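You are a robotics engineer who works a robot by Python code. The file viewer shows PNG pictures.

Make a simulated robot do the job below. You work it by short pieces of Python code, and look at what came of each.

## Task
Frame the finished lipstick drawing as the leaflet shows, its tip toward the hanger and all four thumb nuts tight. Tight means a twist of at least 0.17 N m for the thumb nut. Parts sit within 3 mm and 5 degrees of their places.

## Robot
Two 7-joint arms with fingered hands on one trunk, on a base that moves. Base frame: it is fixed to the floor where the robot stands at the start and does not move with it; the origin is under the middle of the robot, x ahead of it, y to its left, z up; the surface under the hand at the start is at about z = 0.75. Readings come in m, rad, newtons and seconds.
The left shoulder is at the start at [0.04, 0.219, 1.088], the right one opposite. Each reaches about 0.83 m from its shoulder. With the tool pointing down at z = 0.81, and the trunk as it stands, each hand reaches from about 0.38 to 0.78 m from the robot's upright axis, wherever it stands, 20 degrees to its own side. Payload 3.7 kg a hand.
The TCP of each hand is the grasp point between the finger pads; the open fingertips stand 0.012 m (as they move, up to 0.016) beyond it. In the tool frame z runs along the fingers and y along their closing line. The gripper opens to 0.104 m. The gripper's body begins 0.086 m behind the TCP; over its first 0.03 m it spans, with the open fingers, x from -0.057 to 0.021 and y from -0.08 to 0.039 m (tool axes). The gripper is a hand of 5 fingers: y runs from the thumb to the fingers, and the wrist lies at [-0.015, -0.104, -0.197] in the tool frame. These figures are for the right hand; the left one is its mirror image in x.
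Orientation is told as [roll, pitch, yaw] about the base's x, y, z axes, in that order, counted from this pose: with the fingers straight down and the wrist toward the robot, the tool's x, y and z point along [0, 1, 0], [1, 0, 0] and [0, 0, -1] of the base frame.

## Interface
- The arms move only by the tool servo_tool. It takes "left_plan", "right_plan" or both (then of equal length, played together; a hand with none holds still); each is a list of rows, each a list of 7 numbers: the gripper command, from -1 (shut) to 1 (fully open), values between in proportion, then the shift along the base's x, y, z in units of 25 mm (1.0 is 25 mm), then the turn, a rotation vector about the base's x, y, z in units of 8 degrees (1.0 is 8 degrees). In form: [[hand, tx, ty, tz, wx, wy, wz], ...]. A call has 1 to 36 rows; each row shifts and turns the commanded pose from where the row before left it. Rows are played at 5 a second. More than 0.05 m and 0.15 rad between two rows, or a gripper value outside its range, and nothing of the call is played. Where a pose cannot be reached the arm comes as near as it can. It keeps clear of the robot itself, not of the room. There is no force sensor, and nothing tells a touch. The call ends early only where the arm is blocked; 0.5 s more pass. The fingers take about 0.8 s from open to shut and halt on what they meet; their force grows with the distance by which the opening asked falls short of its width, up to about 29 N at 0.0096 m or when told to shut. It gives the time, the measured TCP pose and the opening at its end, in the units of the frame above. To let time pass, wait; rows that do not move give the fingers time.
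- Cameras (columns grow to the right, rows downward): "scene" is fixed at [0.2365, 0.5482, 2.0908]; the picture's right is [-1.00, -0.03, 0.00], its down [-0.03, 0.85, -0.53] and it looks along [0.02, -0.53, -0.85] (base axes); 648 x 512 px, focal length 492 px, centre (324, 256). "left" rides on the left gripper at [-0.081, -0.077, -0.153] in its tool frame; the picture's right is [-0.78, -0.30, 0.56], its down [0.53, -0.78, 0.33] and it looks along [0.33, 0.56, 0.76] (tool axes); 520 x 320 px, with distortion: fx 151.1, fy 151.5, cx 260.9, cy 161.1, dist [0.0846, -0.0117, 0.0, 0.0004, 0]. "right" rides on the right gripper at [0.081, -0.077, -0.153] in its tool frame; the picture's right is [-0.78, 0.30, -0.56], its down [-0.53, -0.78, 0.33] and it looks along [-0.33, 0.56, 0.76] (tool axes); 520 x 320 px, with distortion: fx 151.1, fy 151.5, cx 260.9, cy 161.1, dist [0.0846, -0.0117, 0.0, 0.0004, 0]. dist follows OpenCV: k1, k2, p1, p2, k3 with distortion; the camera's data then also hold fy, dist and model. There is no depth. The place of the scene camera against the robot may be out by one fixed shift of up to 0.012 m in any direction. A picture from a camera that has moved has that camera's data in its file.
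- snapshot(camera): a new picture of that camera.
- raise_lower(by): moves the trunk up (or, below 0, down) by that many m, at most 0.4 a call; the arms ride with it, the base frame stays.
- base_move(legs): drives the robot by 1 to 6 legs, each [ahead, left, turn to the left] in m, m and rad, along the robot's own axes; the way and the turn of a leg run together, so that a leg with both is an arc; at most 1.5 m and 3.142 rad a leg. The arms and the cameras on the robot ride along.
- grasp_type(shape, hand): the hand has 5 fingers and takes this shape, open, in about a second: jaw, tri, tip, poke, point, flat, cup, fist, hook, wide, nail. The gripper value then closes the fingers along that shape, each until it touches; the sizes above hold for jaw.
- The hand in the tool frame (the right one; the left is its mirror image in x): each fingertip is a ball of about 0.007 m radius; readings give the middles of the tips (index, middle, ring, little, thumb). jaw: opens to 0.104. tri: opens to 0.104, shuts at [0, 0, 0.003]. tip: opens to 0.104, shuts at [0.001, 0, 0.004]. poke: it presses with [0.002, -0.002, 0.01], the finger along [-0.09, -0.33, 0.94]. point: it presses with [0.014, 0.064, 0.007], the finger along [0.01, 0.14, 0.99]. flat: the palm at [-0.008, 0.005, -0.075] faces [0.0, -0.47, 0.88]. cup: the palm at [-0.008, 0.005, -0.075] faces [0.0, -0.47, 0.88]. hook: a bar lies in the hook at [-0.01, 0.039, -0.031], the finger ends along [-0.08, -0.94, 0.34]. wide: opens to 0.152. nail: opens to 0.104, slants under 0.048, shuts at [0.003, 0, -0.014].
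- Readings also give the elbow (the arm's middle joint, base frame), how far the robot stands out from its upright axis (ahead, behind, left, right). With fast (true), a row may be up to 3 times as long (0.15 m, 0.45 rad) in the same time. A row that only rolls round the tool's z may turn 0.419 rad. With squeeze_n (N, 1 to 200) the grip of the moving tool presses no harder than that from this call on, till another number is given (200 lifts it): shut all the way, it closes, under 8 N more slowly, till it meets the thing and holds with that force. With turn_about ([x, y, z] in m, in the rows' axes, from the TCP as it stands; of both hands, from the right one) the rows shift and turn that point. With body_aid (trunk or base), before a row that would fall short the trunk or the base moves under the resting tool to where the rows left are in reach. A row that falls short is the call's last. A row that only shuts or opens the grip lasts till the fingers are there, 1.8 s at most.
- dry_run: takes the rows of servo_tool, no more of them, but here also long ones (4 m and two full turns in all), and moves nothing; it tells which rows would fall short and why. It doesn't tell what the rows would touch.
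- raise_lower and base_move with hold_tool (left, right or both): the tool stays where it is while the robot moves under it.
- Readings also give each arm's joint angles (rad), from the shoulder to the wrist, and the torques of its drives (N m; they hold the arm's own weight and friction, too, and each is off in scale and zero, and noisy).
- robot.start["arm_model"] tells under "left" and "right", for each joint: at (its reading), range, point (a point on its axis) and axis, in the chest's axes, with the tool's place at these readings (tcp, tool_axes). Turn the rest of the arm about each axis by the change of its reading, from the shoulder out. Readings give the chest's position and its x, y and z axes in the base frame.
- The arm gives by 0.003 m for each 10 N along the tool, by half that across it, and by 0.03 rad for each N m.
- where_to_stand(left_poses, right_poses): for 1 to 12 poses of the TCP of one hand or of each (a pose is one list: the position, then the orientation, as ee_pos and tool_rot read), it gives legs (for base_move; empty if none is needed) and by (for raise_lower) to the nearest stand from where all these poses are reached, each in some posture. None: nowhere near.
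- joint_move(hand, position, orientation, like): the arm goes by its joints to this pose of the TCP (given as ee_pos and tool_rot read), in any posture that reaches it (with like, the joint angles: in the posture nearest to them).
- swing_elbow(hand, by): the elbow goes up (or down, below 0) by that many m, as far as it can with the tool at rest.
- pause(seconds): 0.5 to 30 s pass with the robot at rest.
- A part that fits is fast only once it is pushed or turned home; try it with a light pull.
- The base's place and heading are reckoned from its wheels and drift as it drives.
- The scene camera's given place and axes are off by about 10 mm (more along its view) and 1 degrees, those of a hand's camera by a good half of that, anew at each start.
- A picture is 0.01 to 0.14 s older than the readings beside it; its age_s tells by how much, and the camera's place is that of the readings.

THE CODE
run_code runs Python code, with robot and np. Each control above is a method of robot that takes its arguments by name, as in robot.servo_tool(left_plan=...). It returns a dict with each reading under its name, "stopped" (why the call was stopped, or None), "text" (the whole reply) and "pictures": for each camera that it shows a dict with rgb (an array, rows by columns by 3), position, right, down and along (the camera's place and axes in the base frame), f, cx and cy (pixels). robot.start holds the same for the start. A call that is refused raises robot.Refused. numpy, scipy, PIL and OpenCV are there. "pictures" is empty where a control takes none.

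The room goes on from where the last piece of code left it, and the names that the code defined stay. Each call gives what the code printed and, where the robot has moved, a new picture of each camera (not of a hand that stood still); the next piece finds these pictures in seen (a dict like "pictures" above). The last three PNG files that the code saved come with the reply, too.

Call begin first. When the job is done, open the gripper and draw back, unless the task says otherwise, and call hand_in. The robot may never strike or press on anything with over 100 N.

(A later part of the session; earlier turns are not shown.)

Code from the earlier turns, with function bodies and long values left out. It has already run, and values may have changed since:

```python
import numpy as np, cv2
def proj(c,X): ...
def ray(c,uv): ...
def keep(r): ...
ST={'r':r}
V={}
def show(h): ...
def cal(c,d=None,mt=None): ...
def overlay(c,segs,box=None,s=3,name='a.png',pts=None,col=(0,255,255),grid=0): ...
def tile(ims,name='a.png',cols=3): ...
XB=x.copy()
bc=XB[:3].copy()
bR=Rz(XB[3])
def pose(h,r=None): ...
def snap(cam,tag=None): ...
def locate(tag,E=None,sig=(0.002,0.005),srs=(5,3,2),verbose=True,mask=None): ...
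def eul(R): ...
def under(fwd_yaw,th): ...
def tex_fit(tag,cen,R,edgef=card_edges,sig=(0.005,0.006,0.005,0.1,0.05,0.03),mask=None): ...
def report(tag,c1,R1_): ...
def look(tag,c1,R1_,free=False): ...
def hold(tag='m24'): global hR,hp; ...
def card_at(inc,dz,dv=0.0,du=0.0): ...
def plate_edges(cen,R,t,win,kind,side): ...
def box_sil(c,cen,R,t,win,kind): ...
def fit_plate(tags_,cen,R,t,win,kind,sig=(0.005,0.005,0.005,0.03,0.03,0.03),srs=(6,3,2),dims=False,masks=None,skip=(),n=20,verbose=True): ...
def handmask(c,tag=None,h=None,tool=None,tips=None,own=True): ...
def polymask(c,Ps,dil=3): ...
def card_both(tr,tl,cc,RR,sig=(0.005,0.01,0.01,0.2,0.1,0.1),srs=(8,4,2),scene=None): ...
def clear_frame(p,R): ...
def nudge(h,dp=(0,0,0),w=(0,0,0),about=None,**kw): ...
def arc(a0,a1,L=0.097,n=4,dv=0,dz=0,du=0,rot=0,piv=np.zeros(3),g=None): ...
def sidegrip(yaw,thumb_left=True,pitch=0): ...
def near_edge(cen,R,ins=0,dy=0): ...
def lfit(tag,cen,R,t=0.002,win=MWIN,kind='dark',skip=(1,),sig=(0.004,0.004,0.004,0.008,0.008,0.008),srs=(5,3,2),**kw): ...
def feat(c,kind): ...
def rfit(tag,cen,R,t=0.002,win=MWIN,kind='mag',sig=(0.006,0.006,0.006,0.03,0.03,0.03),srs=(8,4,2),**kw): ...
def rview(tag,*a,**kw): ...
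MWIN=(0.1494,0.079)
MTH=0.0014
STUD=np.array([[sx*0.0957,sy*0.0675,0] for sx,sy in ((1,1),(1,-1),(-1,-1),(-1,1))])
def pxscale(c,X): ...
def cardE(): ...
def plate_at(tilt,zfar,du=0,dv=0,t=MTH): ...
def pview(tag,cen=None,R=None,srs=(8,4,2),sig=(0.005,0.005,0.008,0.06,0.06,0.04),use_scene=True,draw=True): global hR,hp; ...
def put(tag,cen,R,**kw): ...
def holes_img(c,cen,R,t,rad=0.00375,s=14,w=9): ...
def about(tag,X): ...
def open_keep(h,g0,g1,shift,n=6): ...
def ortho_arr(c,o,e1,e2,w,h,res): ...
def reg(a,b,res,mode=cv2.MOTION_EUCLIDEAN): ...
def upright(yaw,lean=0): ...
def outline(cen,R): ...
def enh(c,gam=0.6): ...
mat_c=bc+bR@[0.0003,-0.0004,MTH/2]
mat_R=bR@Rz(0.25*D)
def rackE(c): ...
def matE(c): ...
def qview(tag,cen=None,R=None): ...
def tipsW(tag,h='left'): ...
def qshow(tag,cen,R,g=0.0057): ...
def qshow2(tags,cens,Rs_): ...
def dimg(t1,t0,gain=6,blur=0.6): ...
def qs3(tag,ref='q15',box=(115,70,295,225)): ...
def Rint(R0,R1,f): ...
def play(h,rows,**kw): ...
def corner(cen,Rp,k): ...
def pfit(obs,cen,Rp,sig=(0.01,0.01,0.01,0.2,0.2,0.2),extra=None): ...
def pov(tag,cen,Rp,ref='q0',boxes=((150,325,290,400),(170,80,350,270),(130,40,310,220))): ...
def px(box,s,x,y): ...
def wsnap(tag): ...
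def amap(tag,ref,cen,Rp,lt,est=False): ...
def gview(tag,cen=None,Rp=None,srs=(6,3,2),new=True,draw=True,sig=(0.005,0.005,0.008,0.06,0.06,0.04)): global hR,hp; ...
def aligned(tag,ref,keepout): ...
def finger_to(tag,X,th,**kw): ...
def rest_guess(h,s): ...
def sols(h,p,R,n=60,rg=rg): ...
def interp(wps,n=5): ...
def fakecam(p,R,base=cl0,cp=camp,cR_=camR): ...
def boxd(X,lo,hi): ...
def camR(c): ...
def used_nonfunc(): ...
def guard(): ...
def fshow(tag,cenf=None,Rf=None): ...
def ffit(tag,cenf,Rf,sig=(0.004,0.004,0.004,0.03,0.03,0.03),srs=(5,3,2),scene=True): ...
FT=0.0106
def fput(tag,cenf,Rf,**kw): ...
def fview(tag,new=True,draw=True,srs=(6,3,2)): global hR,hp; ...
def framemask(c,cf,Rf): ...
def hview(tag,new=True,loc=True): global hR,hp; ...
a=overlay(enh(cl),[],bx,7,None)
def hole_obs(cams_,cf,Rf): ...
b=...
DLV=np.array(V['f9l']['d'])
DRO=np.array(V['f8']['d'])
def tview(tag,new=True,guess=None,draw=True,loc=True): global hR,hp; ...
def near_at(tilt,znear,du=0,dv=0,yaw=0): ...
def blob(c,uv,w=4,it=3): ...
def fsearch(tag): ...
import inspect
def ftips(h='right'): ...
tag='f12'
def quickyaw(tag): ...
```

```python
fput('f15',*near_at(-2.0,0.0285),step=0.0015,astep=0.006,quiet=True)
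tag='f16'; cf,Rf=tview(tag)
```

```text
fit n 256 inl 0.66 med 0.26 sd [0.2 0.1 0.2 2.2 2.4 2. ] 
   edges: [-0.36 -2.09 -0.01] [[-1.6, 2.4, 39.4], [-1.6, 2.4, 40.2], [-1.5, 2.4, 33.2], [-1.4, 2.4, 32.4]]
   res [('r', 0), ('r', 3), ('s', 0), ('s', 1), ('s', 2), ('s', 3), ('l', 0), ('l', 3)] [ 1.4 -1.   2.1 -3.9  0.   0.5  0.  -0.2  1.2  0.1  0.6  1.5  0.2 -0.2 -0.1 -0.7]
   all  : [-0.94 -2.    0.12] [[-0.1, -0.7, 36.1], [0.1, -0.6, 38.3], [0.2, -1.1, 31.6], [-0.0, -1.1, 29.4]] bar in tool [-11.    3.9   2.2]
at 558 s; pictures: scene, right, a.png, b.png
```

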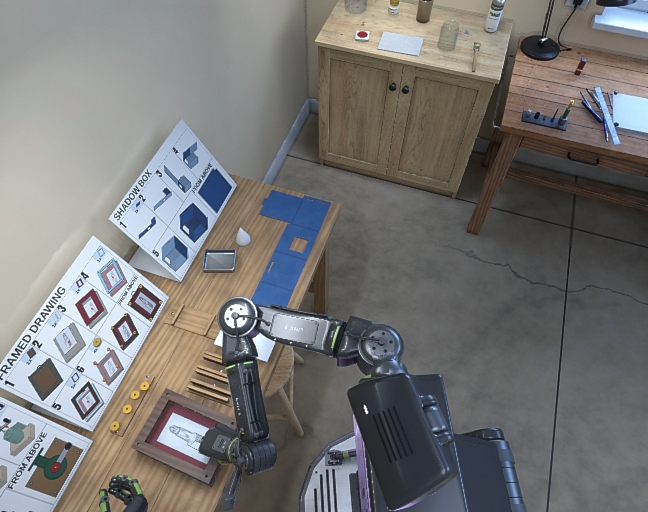

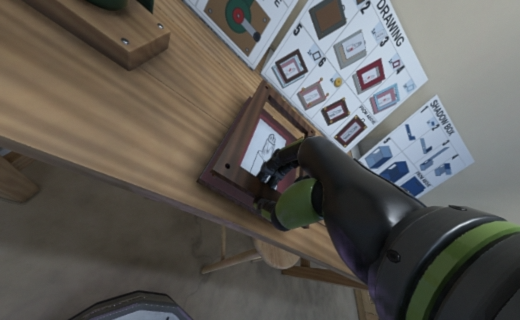

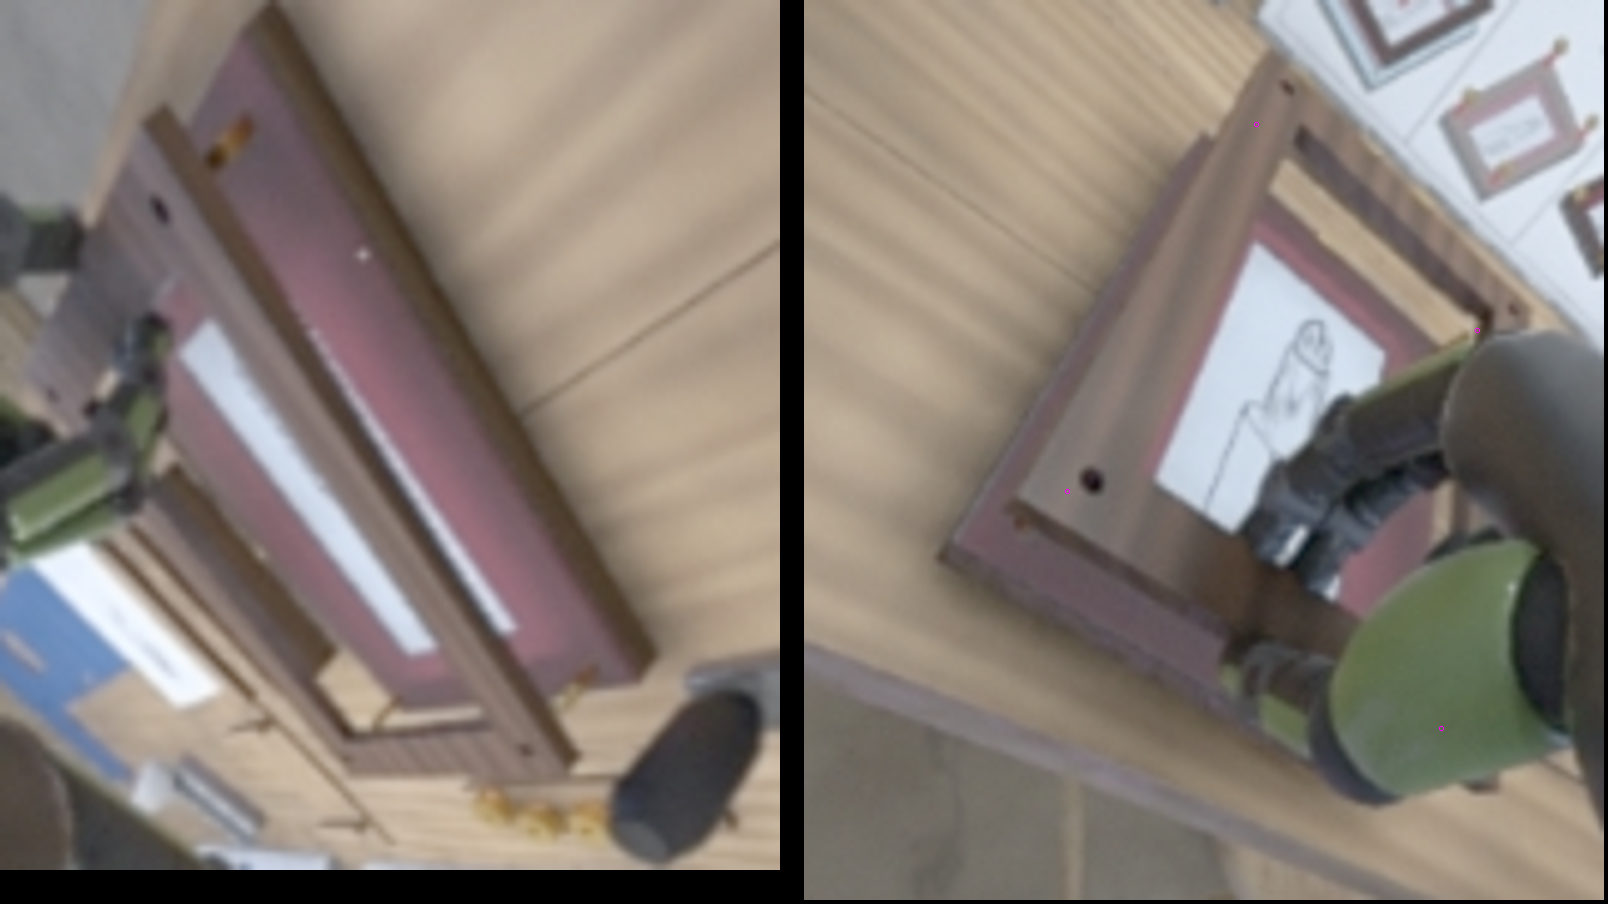

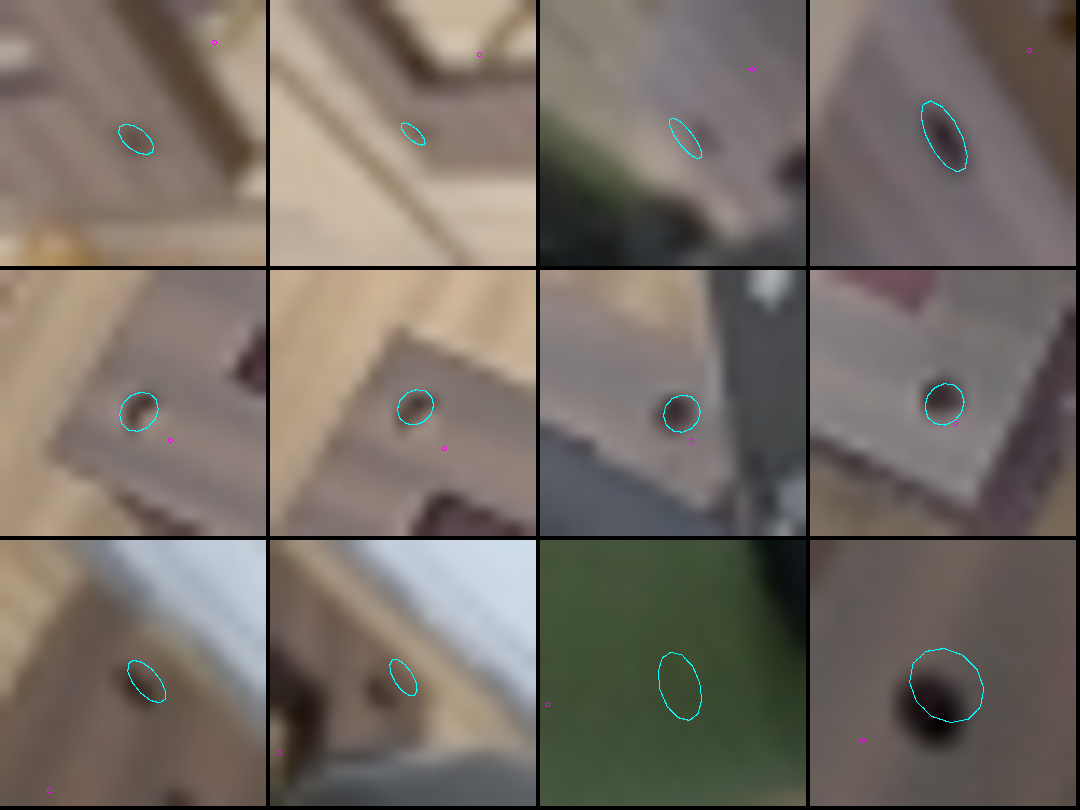

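```python
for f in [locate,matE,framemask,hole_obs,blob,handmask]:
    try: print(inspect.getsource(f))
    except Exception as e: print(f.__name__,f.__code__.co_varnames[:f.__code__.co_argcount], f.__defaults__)
print(DRO,DLV,cal('f16')['position'] if 'position' in cal('f16') else cal('f16').keys())
```

```text
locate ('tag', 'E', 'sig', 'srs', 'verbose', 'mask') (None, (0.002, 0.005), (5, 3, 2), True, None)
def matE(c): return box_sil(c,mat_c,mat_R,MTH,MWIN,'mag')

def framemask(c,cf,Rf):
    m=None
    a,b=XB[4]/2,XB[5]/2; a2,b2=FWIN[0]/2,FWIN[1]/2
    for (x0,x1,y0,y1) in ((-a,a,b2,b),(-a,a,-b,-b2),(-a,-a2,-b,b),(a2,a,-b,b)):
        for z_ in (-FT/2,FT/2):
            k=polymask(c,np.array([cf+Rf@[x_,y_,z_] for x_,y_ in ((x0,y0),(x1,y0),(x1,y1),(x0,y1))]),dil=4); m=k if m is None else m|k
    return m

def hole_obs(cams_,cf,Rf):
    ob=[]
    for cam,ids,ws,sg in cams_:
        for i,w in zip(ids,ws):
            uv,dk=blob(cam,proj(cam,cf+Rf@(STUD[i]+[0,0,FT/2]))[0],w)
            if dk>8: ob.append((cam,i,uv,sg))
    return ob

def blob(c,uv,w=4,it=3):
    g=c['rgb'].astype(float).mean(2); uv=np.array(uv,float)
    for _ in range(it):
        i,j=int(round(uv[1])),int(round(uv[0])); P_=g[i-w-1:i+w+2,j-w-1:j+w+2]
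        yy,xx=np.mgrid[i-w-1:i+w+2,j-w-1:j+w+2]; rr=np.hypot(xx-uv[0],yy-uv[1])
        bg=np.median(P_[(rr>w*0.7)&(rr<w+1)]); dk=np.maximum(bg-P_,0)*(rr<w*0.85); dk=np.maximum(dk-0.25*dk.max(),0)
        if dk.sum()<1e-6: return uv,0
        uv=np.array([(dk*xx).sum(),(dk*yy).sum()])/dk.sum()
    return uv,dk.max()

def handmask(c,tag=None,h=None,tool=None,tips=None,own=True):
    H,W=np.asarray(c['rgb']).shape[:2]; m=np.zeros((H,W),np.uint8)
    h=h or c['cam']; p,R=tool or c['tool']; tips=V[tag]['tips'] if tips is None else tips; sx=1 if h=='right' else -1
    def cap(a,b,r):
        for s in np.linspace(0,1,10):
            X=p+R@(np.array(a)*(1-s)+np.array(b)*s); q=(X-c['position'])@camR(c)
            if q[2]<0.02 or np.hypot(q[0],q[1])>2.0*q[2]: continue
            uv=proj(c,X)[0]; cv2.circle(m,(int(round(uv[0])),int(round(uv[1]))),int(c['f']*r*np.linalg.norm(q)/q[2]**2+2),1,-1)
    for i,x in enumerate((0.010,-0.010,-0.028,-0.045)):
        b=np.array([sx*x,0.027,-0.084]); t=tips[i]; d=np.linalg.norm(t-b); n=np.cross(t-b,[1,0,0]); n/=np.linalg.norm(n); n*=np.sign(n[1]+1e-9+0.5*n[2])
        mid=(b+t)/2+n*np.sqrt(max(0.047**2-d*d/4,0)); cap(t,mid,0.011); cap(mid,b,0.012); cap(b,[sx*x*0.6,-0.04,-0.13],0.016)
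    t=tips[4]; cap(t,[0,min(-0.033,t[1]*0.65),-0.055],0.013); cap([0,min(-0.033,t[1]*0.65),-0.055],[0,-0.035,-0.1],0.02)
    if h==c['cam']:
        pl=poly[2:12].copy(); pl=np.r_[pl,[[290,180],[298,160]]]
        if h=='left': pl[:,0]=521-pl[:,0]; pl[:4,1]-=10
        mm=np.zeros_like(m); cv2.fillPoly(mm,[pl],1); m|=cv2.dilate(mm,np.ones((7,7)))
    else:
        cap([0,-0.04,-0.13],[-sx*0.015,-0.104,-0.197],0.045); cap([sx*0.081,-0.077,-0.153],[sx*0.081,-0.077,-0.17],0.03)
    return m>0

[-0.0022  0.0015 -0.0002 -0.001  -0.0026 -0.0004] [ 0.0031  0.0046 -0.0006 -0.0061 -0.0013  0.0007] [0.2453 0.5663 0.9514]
at 558 s; pictures: none, as the robot has not moved
```

```python
def ownloc(tag,cf,Rf):
    V[tag]['d']=DRO.copy(); c=cal(tag)
    _=locate(tag,E=matE(c),sig=(0.0015,0.004),mask=framemask(c,cf,Rf)|handmask(c,tag)); return cal(tag)
def miss(c,uv,i):
    d=np.ravel(ray(c,np.array([uv]))); o=c['position']; s=bc+bR@STUD[i]; n=np.cross(d,[0,0,1.]); n/=np.linalg.norm(n)
    hd=d[:2]/np.linalg.norm(d[:2]); t=((s-o)[:2]@hd)/np.linalg.norm(d[:2]); 
    return np.round(n[:2],2),round(1000*(o-s)@n,2),round(1000*(o[2]+t*d[2]-bc[2]-FT),1)
c=ownloc('f16',cf,Rf); print(V['f16']['d'])
cl=cal('f16l'); cs1=cal('f16s')
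for cam,ids,ws in ((c,(0,1,3),(3,3,5)),(cl,(0,3,2),(3,3,2)),(cs1,(0,1,2,3),(3,3,3,3))):
    for i,w in zip(ids,ws):
        uv,dk=blob(cam,proj(cam,cf+Rf@(STUD[i]+[0,0,FT/2]))[0],w,it=6); print(cam['cam'],i,np.round(uv,1),round(dk),miss(cam,uv,i))
pts=np.concatenate([bc+(STUD+[0,0,z_])@bR.T for z_ in (0.0045,0.016,0.0254,0.036,0.044)])
a=overlay(enh(cl),[],(205,5,335,150),6,None,pts=proj(cl,pts)); b=overlay(enh(c),matE(c),(170,70,330,250),5,None,pts=proj(c,pts)); tile([a,b],'a.png',2)
```

```text
fit n 29 inl 0.79 med 0.28 sd [1.3 1.5 1.  3.8 3.5 3.9]
   f16 d mm [-1.1 -0.   0.2] deg [-0.12 -0.2   0.07]
[-0.0011 -0.      0.0002 -0.0022 -0.0035  0.0013]
right 0 [266.3  87.1] 32 (array([-0.1 , -0.99]), np.float64(1.19), np.float64(35.3))
right 1 [311.5 131.5] 28 (array([-0.49, -0.87]), np.float64(1.43), np.float64(35.6))
right 3 [227.3 165.8] 49 (array([-0.33, -0.94]), np.float64(3.07), np.float64(27.7))
left 0 [292.1 129.5] 23 (array([-0.85, -0.53]), np.float64(0.73), np.float64(36.4))
left 3 [231.1  39.5] 36 (array([-1.  ,  0.09]), np.float64(0.07), np.float64(30.2))
left 2 [213.3  70.4] 22 (array([-1.  ,  0.05]), np.float64(-1.8), np.float64(29.2))
scene 0 [137.4 443.4] 42 (array([-0.16, -0.99]), np.float64(0.92), np.float64(36.0))
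scene 1 [166.9 393.4] 42 (array([-0.39, -0.92]), np.float64(0.45), np.float64(37.8))
scene 2 [232.1 422.7] 51 (array([-0.56, -0.83]), np.float64(-0.19), np.float64(35.3))
scene 3 [205.9 475.5] 50 (array([-0.25, -0.97]), np.float64(1.56), np.float64(34.2))
Traceback (most recent call last):
  File "code176", line 14, in <module>
    a=overlay(enh(cl),[],(205,5,335,150),6,None,pts=proj(cl,pts)); b=overlay(enh(c),matE(c),(170,70,330,250),5,None,pts=proj(c,pts)); tile([a,b],'a.png',2)
                                                                     ~~~~~~~^^^^^^^^^^^^^^^^^^^^^^^^^^^^^^^^^^^^^^^^^^^^^^^^^^^^^^^^
numpy._core._exceptions._UFuncNoLoopError: ufunc 'subtract' did not contain a loop with signature matching types (dtype('<U3'), dtype('<U2')) -> None
at 558 s; pictures: none, as the robot has not moved
```

```python
def axpts(ids=(0,1,2,3),zs=(0.0045,0.016,0.0254,0.036,0.044)): return np.concatenate([bc+(STUD[list(ids)]+[0,0,z_])@bR.T for z_ in zs])
def matcorn(): return np.array([mat_c+mat_R@[sx*XB[4]/2,sy*XB[5]/2,MTH/2] for sx in (1,-1) for sy in (1,-1)]+[mat_c+mat_R@[sx*MWIN[0]/2,sy*MWIN[1]/2,MTH/2] for sx in (1,-1) for sy in (1,-1)])
pts=np.r_[axpts(),matcorn()]
a=overlay(enh(cl),[],(215,5,275,65),14,None,pts=proj(cl,pts)); b=overlay(enh(c),[],(190,135,260,205),12,None,pts=proj(c,pts)); tile([a,b],'a.png',2)
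```

```text
at 558 s; pictures: a.png
```

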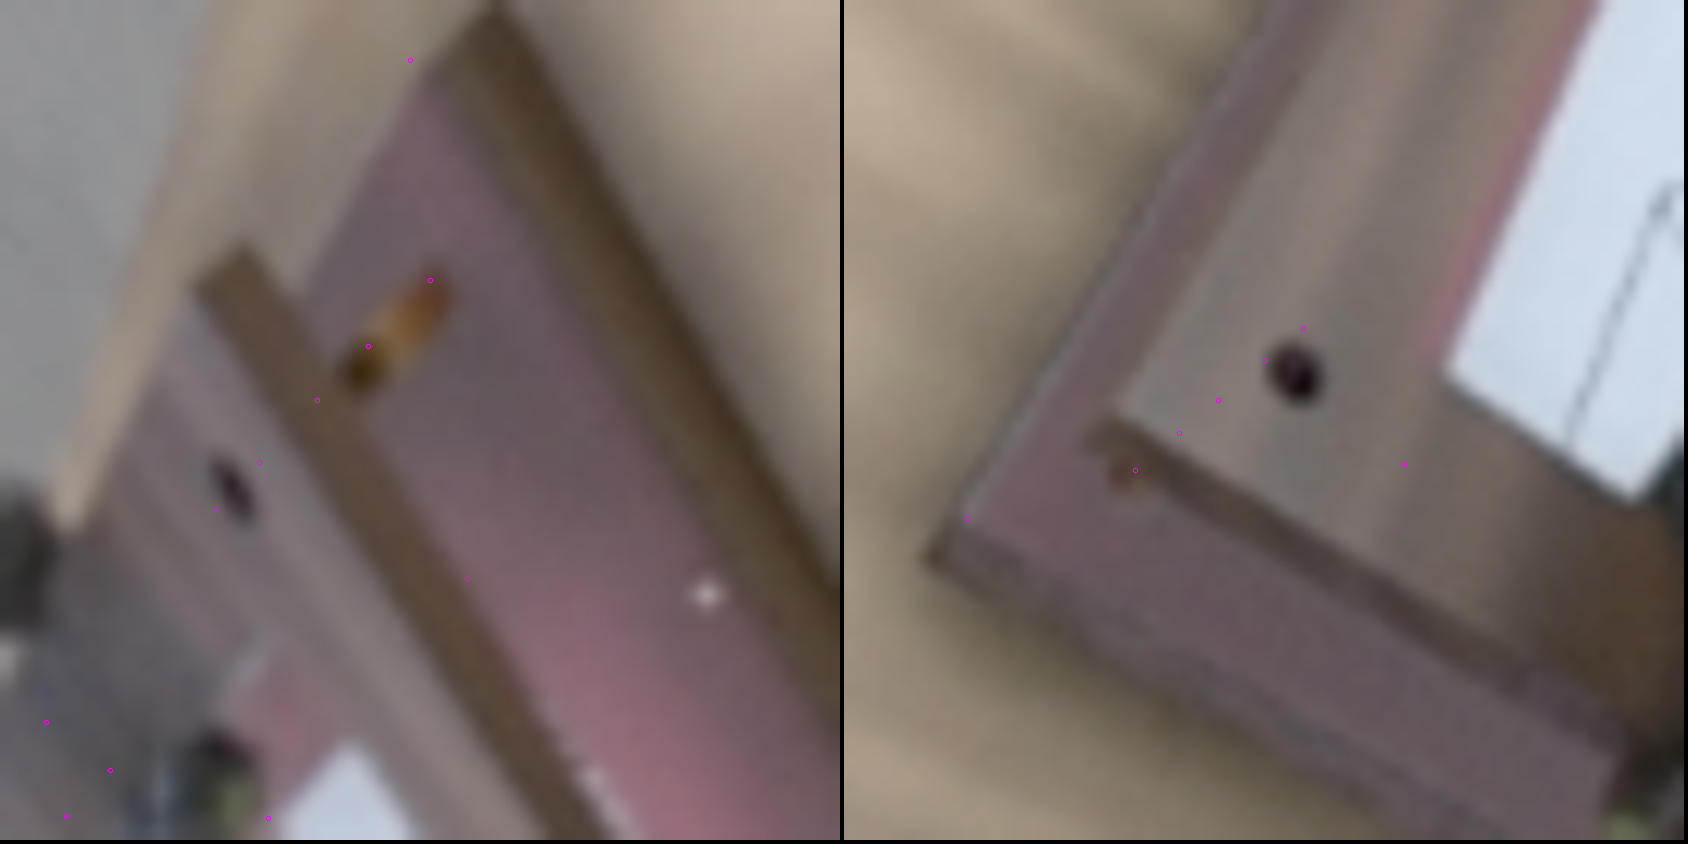

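```python
def rays(tag,cf,Rf,draw=True):
    c=ownloc(tag,cf,Rf); cl=cal(tag+'l'); cs1=cal(tag+'s')
    for cam,ids,ws in ((c,(0,1,3),(3,3,5)),(cl,(0,3,2),(3,3,2)),(cs1,(0,1,2,3),(3,3,3,3))):
        out=[]
        for i,w in zip(ids,ws):
            uv,dk=blob(cam,proj(cam,cf+Rf@(STUD[i]+[0,0,FT/2]))[0],w,it=6); n,m_,z_=miss(cam,uv,i); out.append('%s n%s %.1f z%.0f (dk %d)'%(('FL','FR','NR','NL')[i],n.tolist(),m_,z_,dk))
        print('  ',cam['cam'],'; '.join(out))
    if draw:
        pts=axpts()
        tile([overlay(enh(cl),[],(215,5,275,65),10,None,pts=proj(cl,pts)),overlay(enh(cl),[],(265,95,325,155),10,None,pts=proj(cl,pts)),overlay(enh(c),[],(195,140,255,200),10,None,pts=proj(c,pts)),overlay(enh(c),[],(235,70,335,170),6,None,pts=proj(c,pts))],'b.png',2)
nudge('right',(0.0007,0.002,-0.002),w=(0.6,0,-0.2),about=(0.003,-0.008,-0.005),step=0.001,astep=0.005)
tag='f17'; cf,Rf=tview(tag); rays(tag,cf,Rf)
```

```text
fit n 279 inl 0.66 med 0.42 sd [0.2 0.2 0.2 2.1 2.4 2.2] 
   edges: [ 1.19 -2.96 -0.48] [[-1.5, 2.3, 37.8], [-2.5, 2.3, 35.0], [-2.2, 3.9, 25.1], [-1.2, 3.9, 27.9]]
   res [('r', 0), ('r', 3), ('s', 0), ('s', 1), ('s', 2), ('s', 3), ('l', 0), ('l', 3)] [ 1.5 -1.1  1.2 -3.5 -0.7  0.6  0.1 -0.3  1.1 -0.3  0.8  1.1 -0.1 -0.3  0.1 -1.3]
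   all  : [ 0.95 -2.07 -0.36] [[-0.1, 0.1, 35.0], [-0.9, 0.2, 32.7], [-0.8, 1.4, 25.8], [-0.0, 1.3, 28.0]] bar in tool [-10.6   3.3   4. ]
  fit n 29 inl 0.83 med 0.20 sd [1.3 1.5 1.  3.7 3.5 3.9]
   f17 d mm [-1.7 -0.  -0.6] deg [-0.09 -0.13  0.05]
   right FL n[-0.1, -0.99] 0.9 z33 (dk 29); FR n[-0.49, -0.87] 1.5 z31 (dk 24); NL n[-0.32, -0.95] 1.4 z25 (dk 43)
   left FL n[-0.85, -0.53] 0.3 z35 (dk 25); NL n[-1.0, 0.09] 0.2 z28 (dk 32); NR n[-1.0, 0.05] -0.1 z25 (dk 19)
   scene FL n[-0.16, -0.99] 0.9 z33 (dk 48); FR n[-0.39, -0.92] 0.2 z30 (dk 47); NR n[-0.56, -0.83] -1.4 z22 (dk 55); NL n[-0.25, -0.97] -0.8 z30 (dk 55)
at 559 s; pictures: scene, a.png, b.png
```

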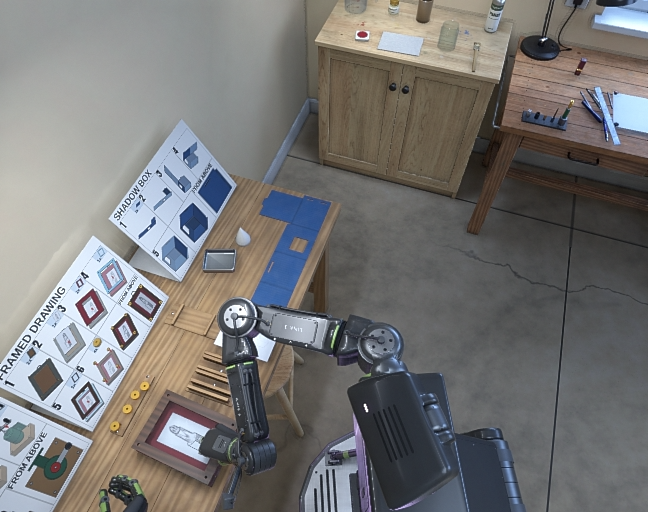

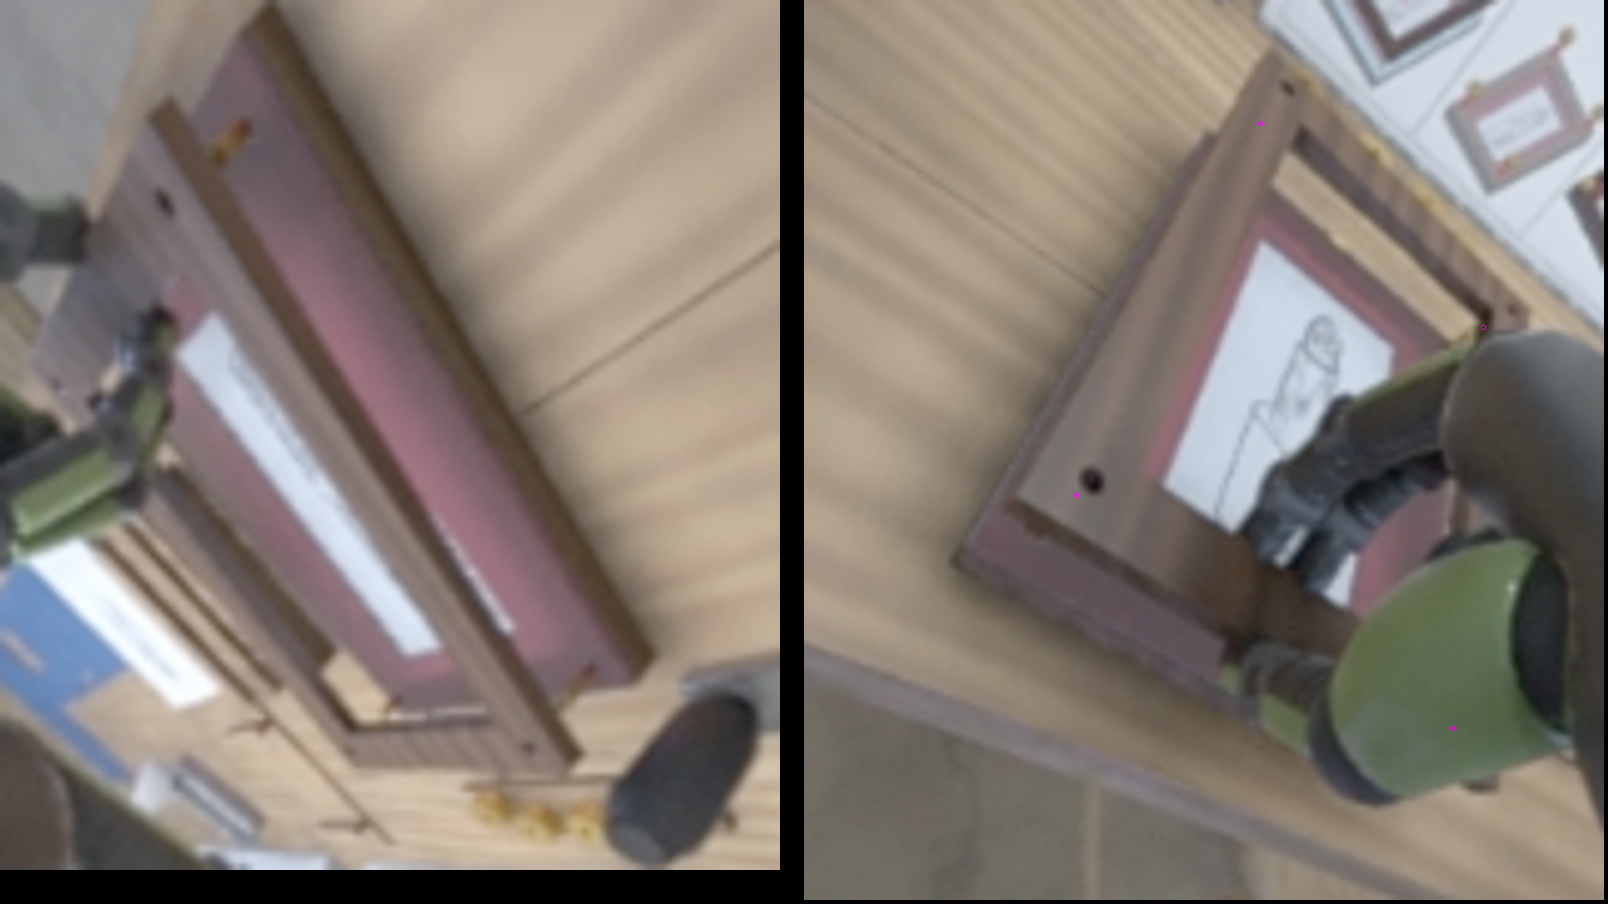

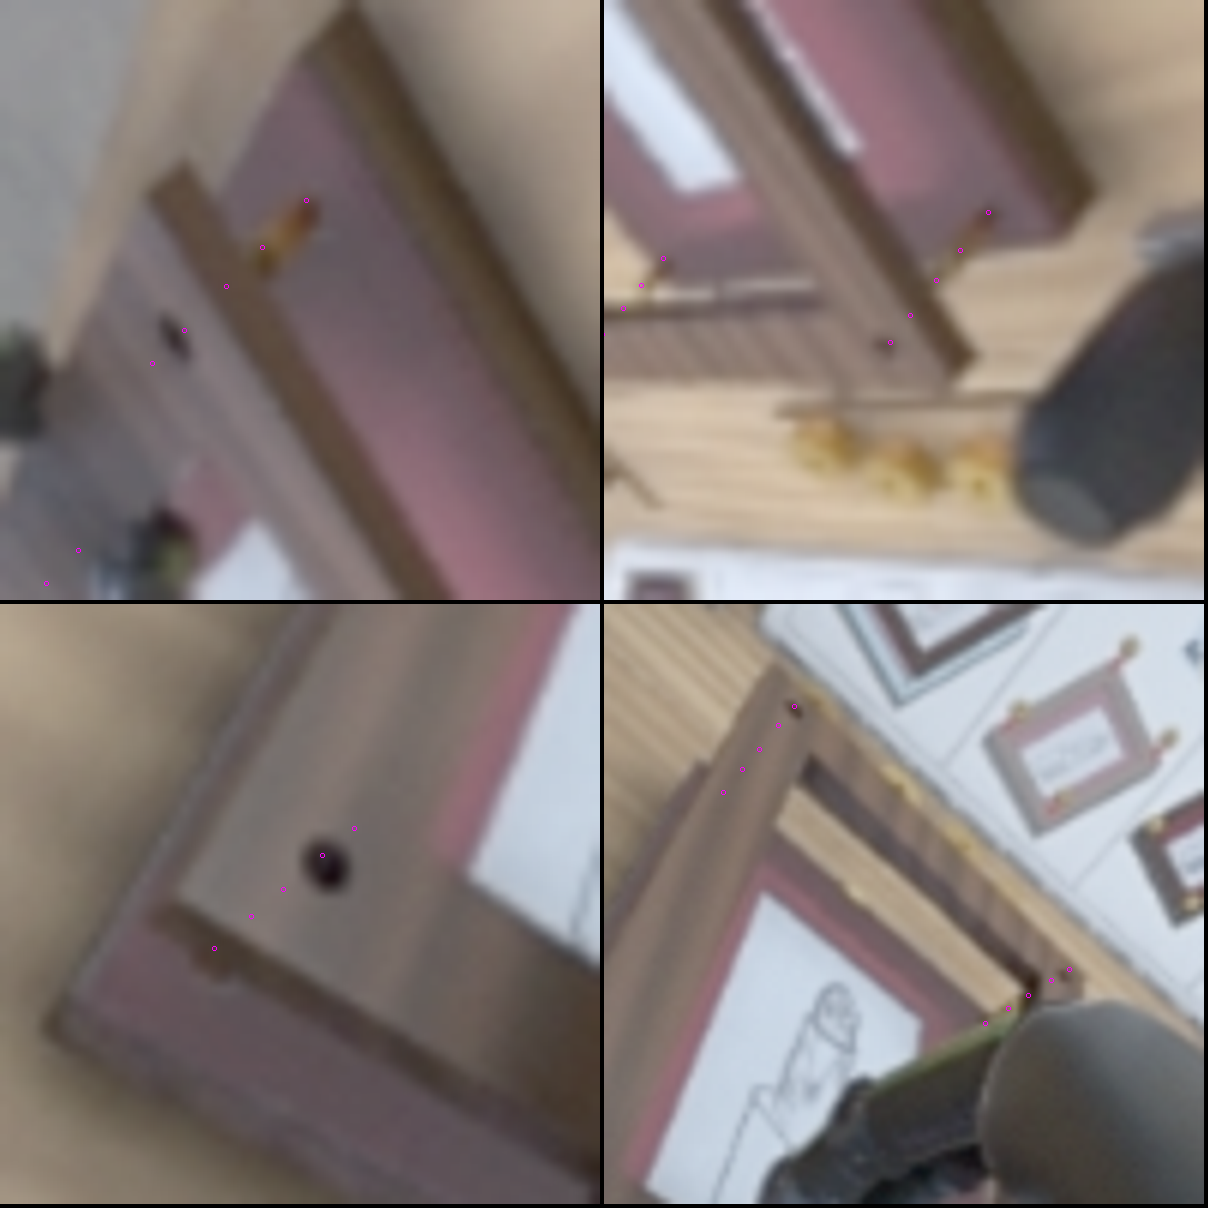

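```python
nudge('right',(0.0009,0.0002,0),w=(-0.4,0.3,0.2),about=(0.003,-0.008,-0.005),step=0.001,astep=0.005)
nudge('right',(0,0,-0.006),step=0.001)
tag='f18'; cf,Rf=tview(tag); rays(tag,cf,Rf); show('right')
```

```text
fit n 301 inl 0.67 med 0.35 sd [0.2 0.2 0.2 1.7 2.4 2.1] 
   edges: [ 2.3  -2.69  0.22] [[-0.2, 2.3, 32.1], [0.5, 2.4, 26.6], [0.8, 1.7, 17.7], [-0.0, 1.6, 23.1]]
   res [('r', 0), ('r', 3), ('s', 0), ('s', 1), ('s', 2), ('s', 3), ('l', 0), ('l', 3)] [ 2.5 -1.7  3.5 -3.2 -0.6  0.8 -0.6 -1.   2.5 -0.   2.5  0.8  0.1 -0.6  0.1 -1.8]
   all  : [ 2.26 -1.97 -0.07] [[1.9, 0.3, 29.7], [1.9, 0.4, 24.4], [2.1, 0.7, 17.8], [2.0, 0.5, 23.1]] bar in tool [-11.6   4.    4.4]
  fit n 25 inl 0.84 med 0.14 sd [1.3 1.5 1.  3.7 3.6 3.9]
   f18 d mm [-0.6 -0.   0.2] deg [ 0.01 -0.12 -0.01]
   right FL n[-0.11, -0.99] 0.4 z29 (dk 31); FR n[-0.5, -0.87] -0.1 z24 (dk 25); NL n[-0.33, -0.94] 0.3 z24 (dk 46)
   left FL n[-0.84, -0.54] -1.5 z31 (dk 25); NL n[-1.0, 0.08] -2.1 z24 (dk 34); NR n[-1.0, 0.05] -2.6 z19 (dk 19)
   scene FL n[-0.15, -0.99] 0.7 z34 (dk 44); FR n[-0.38, -0.92] -0.8 z24 (dk 55); NR n[-0.55, -0.83] -3.3 z26 (dk 36); NL n[-0.24, -0.97] -1.5 z38 (dk 58)
right p [0.3455 0.4757 0.7961] rpy [-1.3 -5.9  1. ] err [ 2.  -1.4  0.8  0.1  0.1 -0.1] open 0.0189 q [ 1.52  0.38 -1.92  2.08  0.76 -1.75  2.22] t 561.3
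at 561 s; pictures: scene, right, a.png, b.png
```

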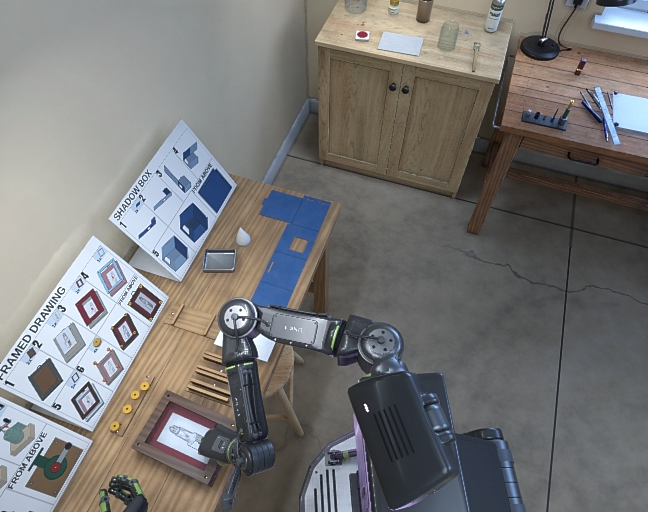

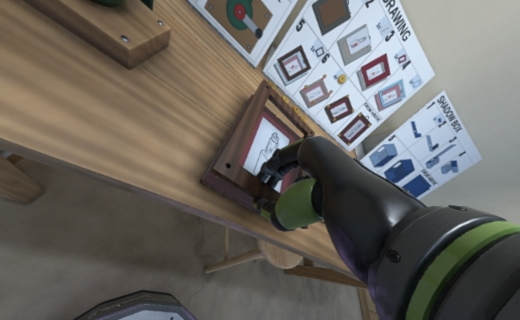

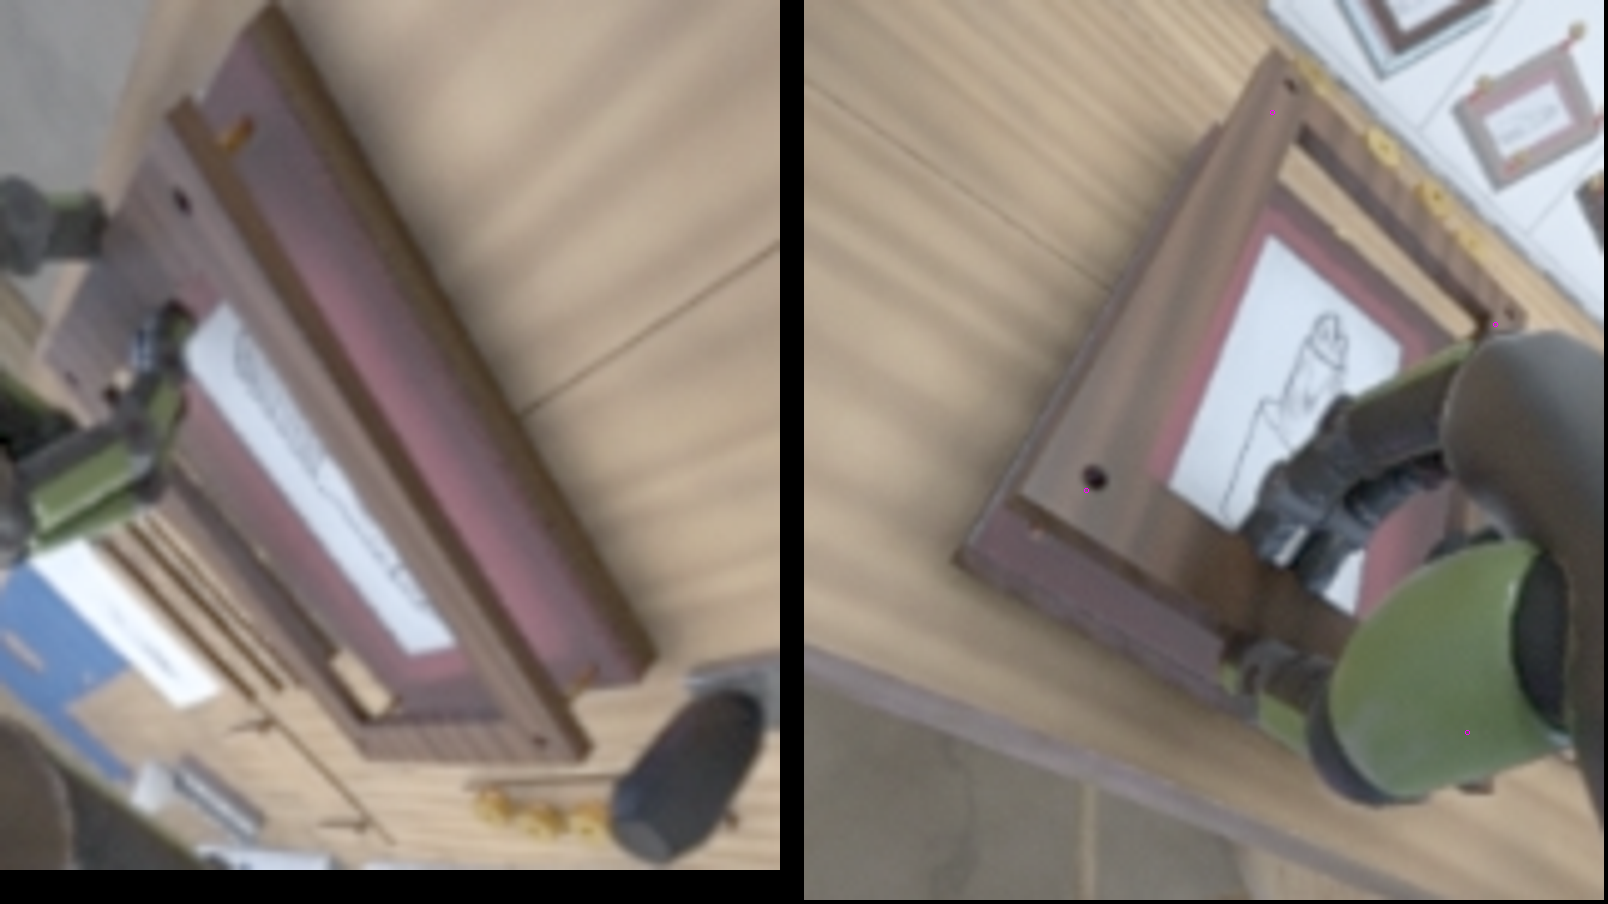

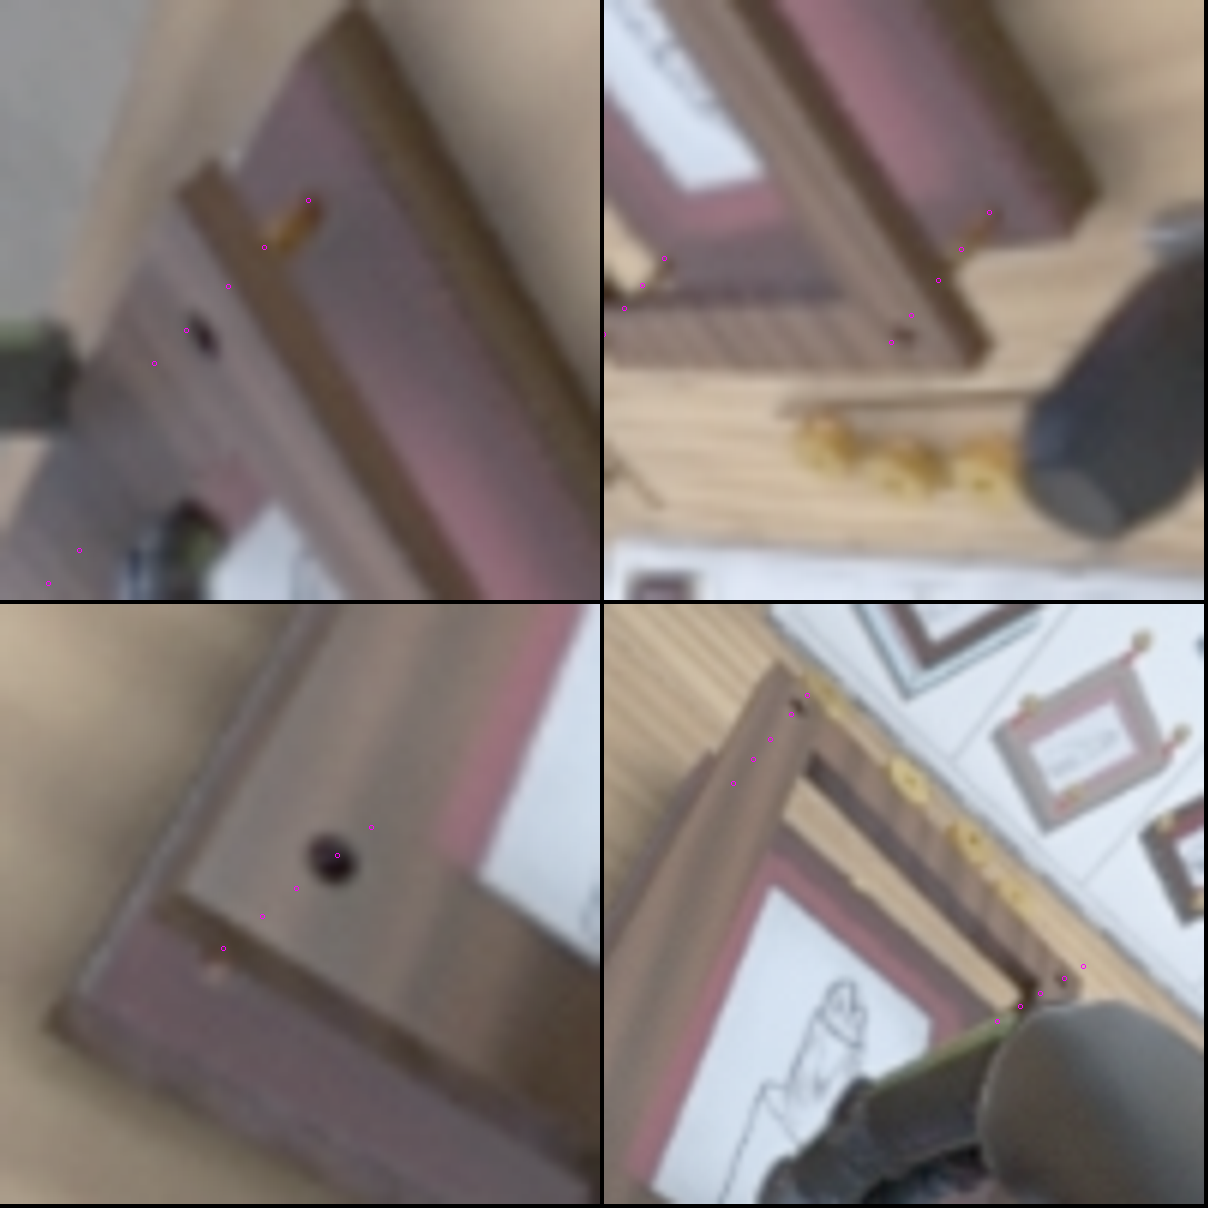

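```python
nudge('right',(-0.001,0,0),w=(-0.8,0.4,0),about=(0.003,-0.008,-0.005),step=0.0005,astep=0.004)
tag='f19'; cf,Rf=tview(tag); rays(tag,cf,Rf); show('right')
```

```text
fit n 276 inl 0.64 med 0.37 sd [0.2 0.2 0.2 1.9 2.5 2.3] 
   edges: [ 0.1  -2.88 -0.95] [[-0.5, 1.3, 30.3], [-2.7, 1.4, 30.0], [-2.4, 4.5, 20.4], [-0.2, 4.5, 20.7]]
   res [('r', 0), ('r', 3), ('s', 0), ('s', 1), ('s', 2), ('s', 3), ('l', 0), ('l', 3)] [ 1.9 -1.3  1.9 -2.8 -0.8  0.5 -0.2 -0.7  1.5 -0.   2.4  1.3  0.1 -0.3  0.  -1.5]
   all  : [-0.12 -1.86 -0.97] [[1.5, -1.9, 27.0], [-0.8, -1.9, 27.3], [-0.7, 1.4, 21.1], [1.6, 1.3, 20.8]] bar in tool [-10.7   3.2   4.6]
  fit n 20 inl 0.85 med 0.13 sd [1.3 1.5 1.  3.8 3.7 3.9]
   f19 d mm [-0.4 -0.  -0.3] deg [-0.   -0.02  0.  ]
   right FL n[-0.12, -0.99] 2.3 z26 (dk 28); FR n[-0.51, -0.86] 2.4 z27 (dk 24); NL n[-0.35, -0.94] -0.4 z22 (dk 45)
   left FL n[-0.84, -0.54] -0.1 z28 (dk 25); NL n[-1.0, 0.08] -1.5 z20 (dk 32); NR n[-1.0, 0.05] -0.5 z21 (dk 18)
   scene FL n[-0.16, -0.99] 2.4 z30 (dk 50); FR n[-0.39, -0.92] 1.9 z25 (dk 52); NR n[-0.56, -0.83] -1.4 z18 (dk 51); NL n[-0.24, -0.97] -2.3 z34 (dk 51)
right p [0.3449 0.4761 0.7974] rpy [-2.3 -5.6  1.1] err [ 2.3 -1.   2.2 -0.1 -0.  -0.1] open 0.0189 q [ 1.52  0.37 -1.91  2.07  0.78 -1.76  2.21] t 562.7
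at 563 s; pictures: scene, a.png, b.png
```

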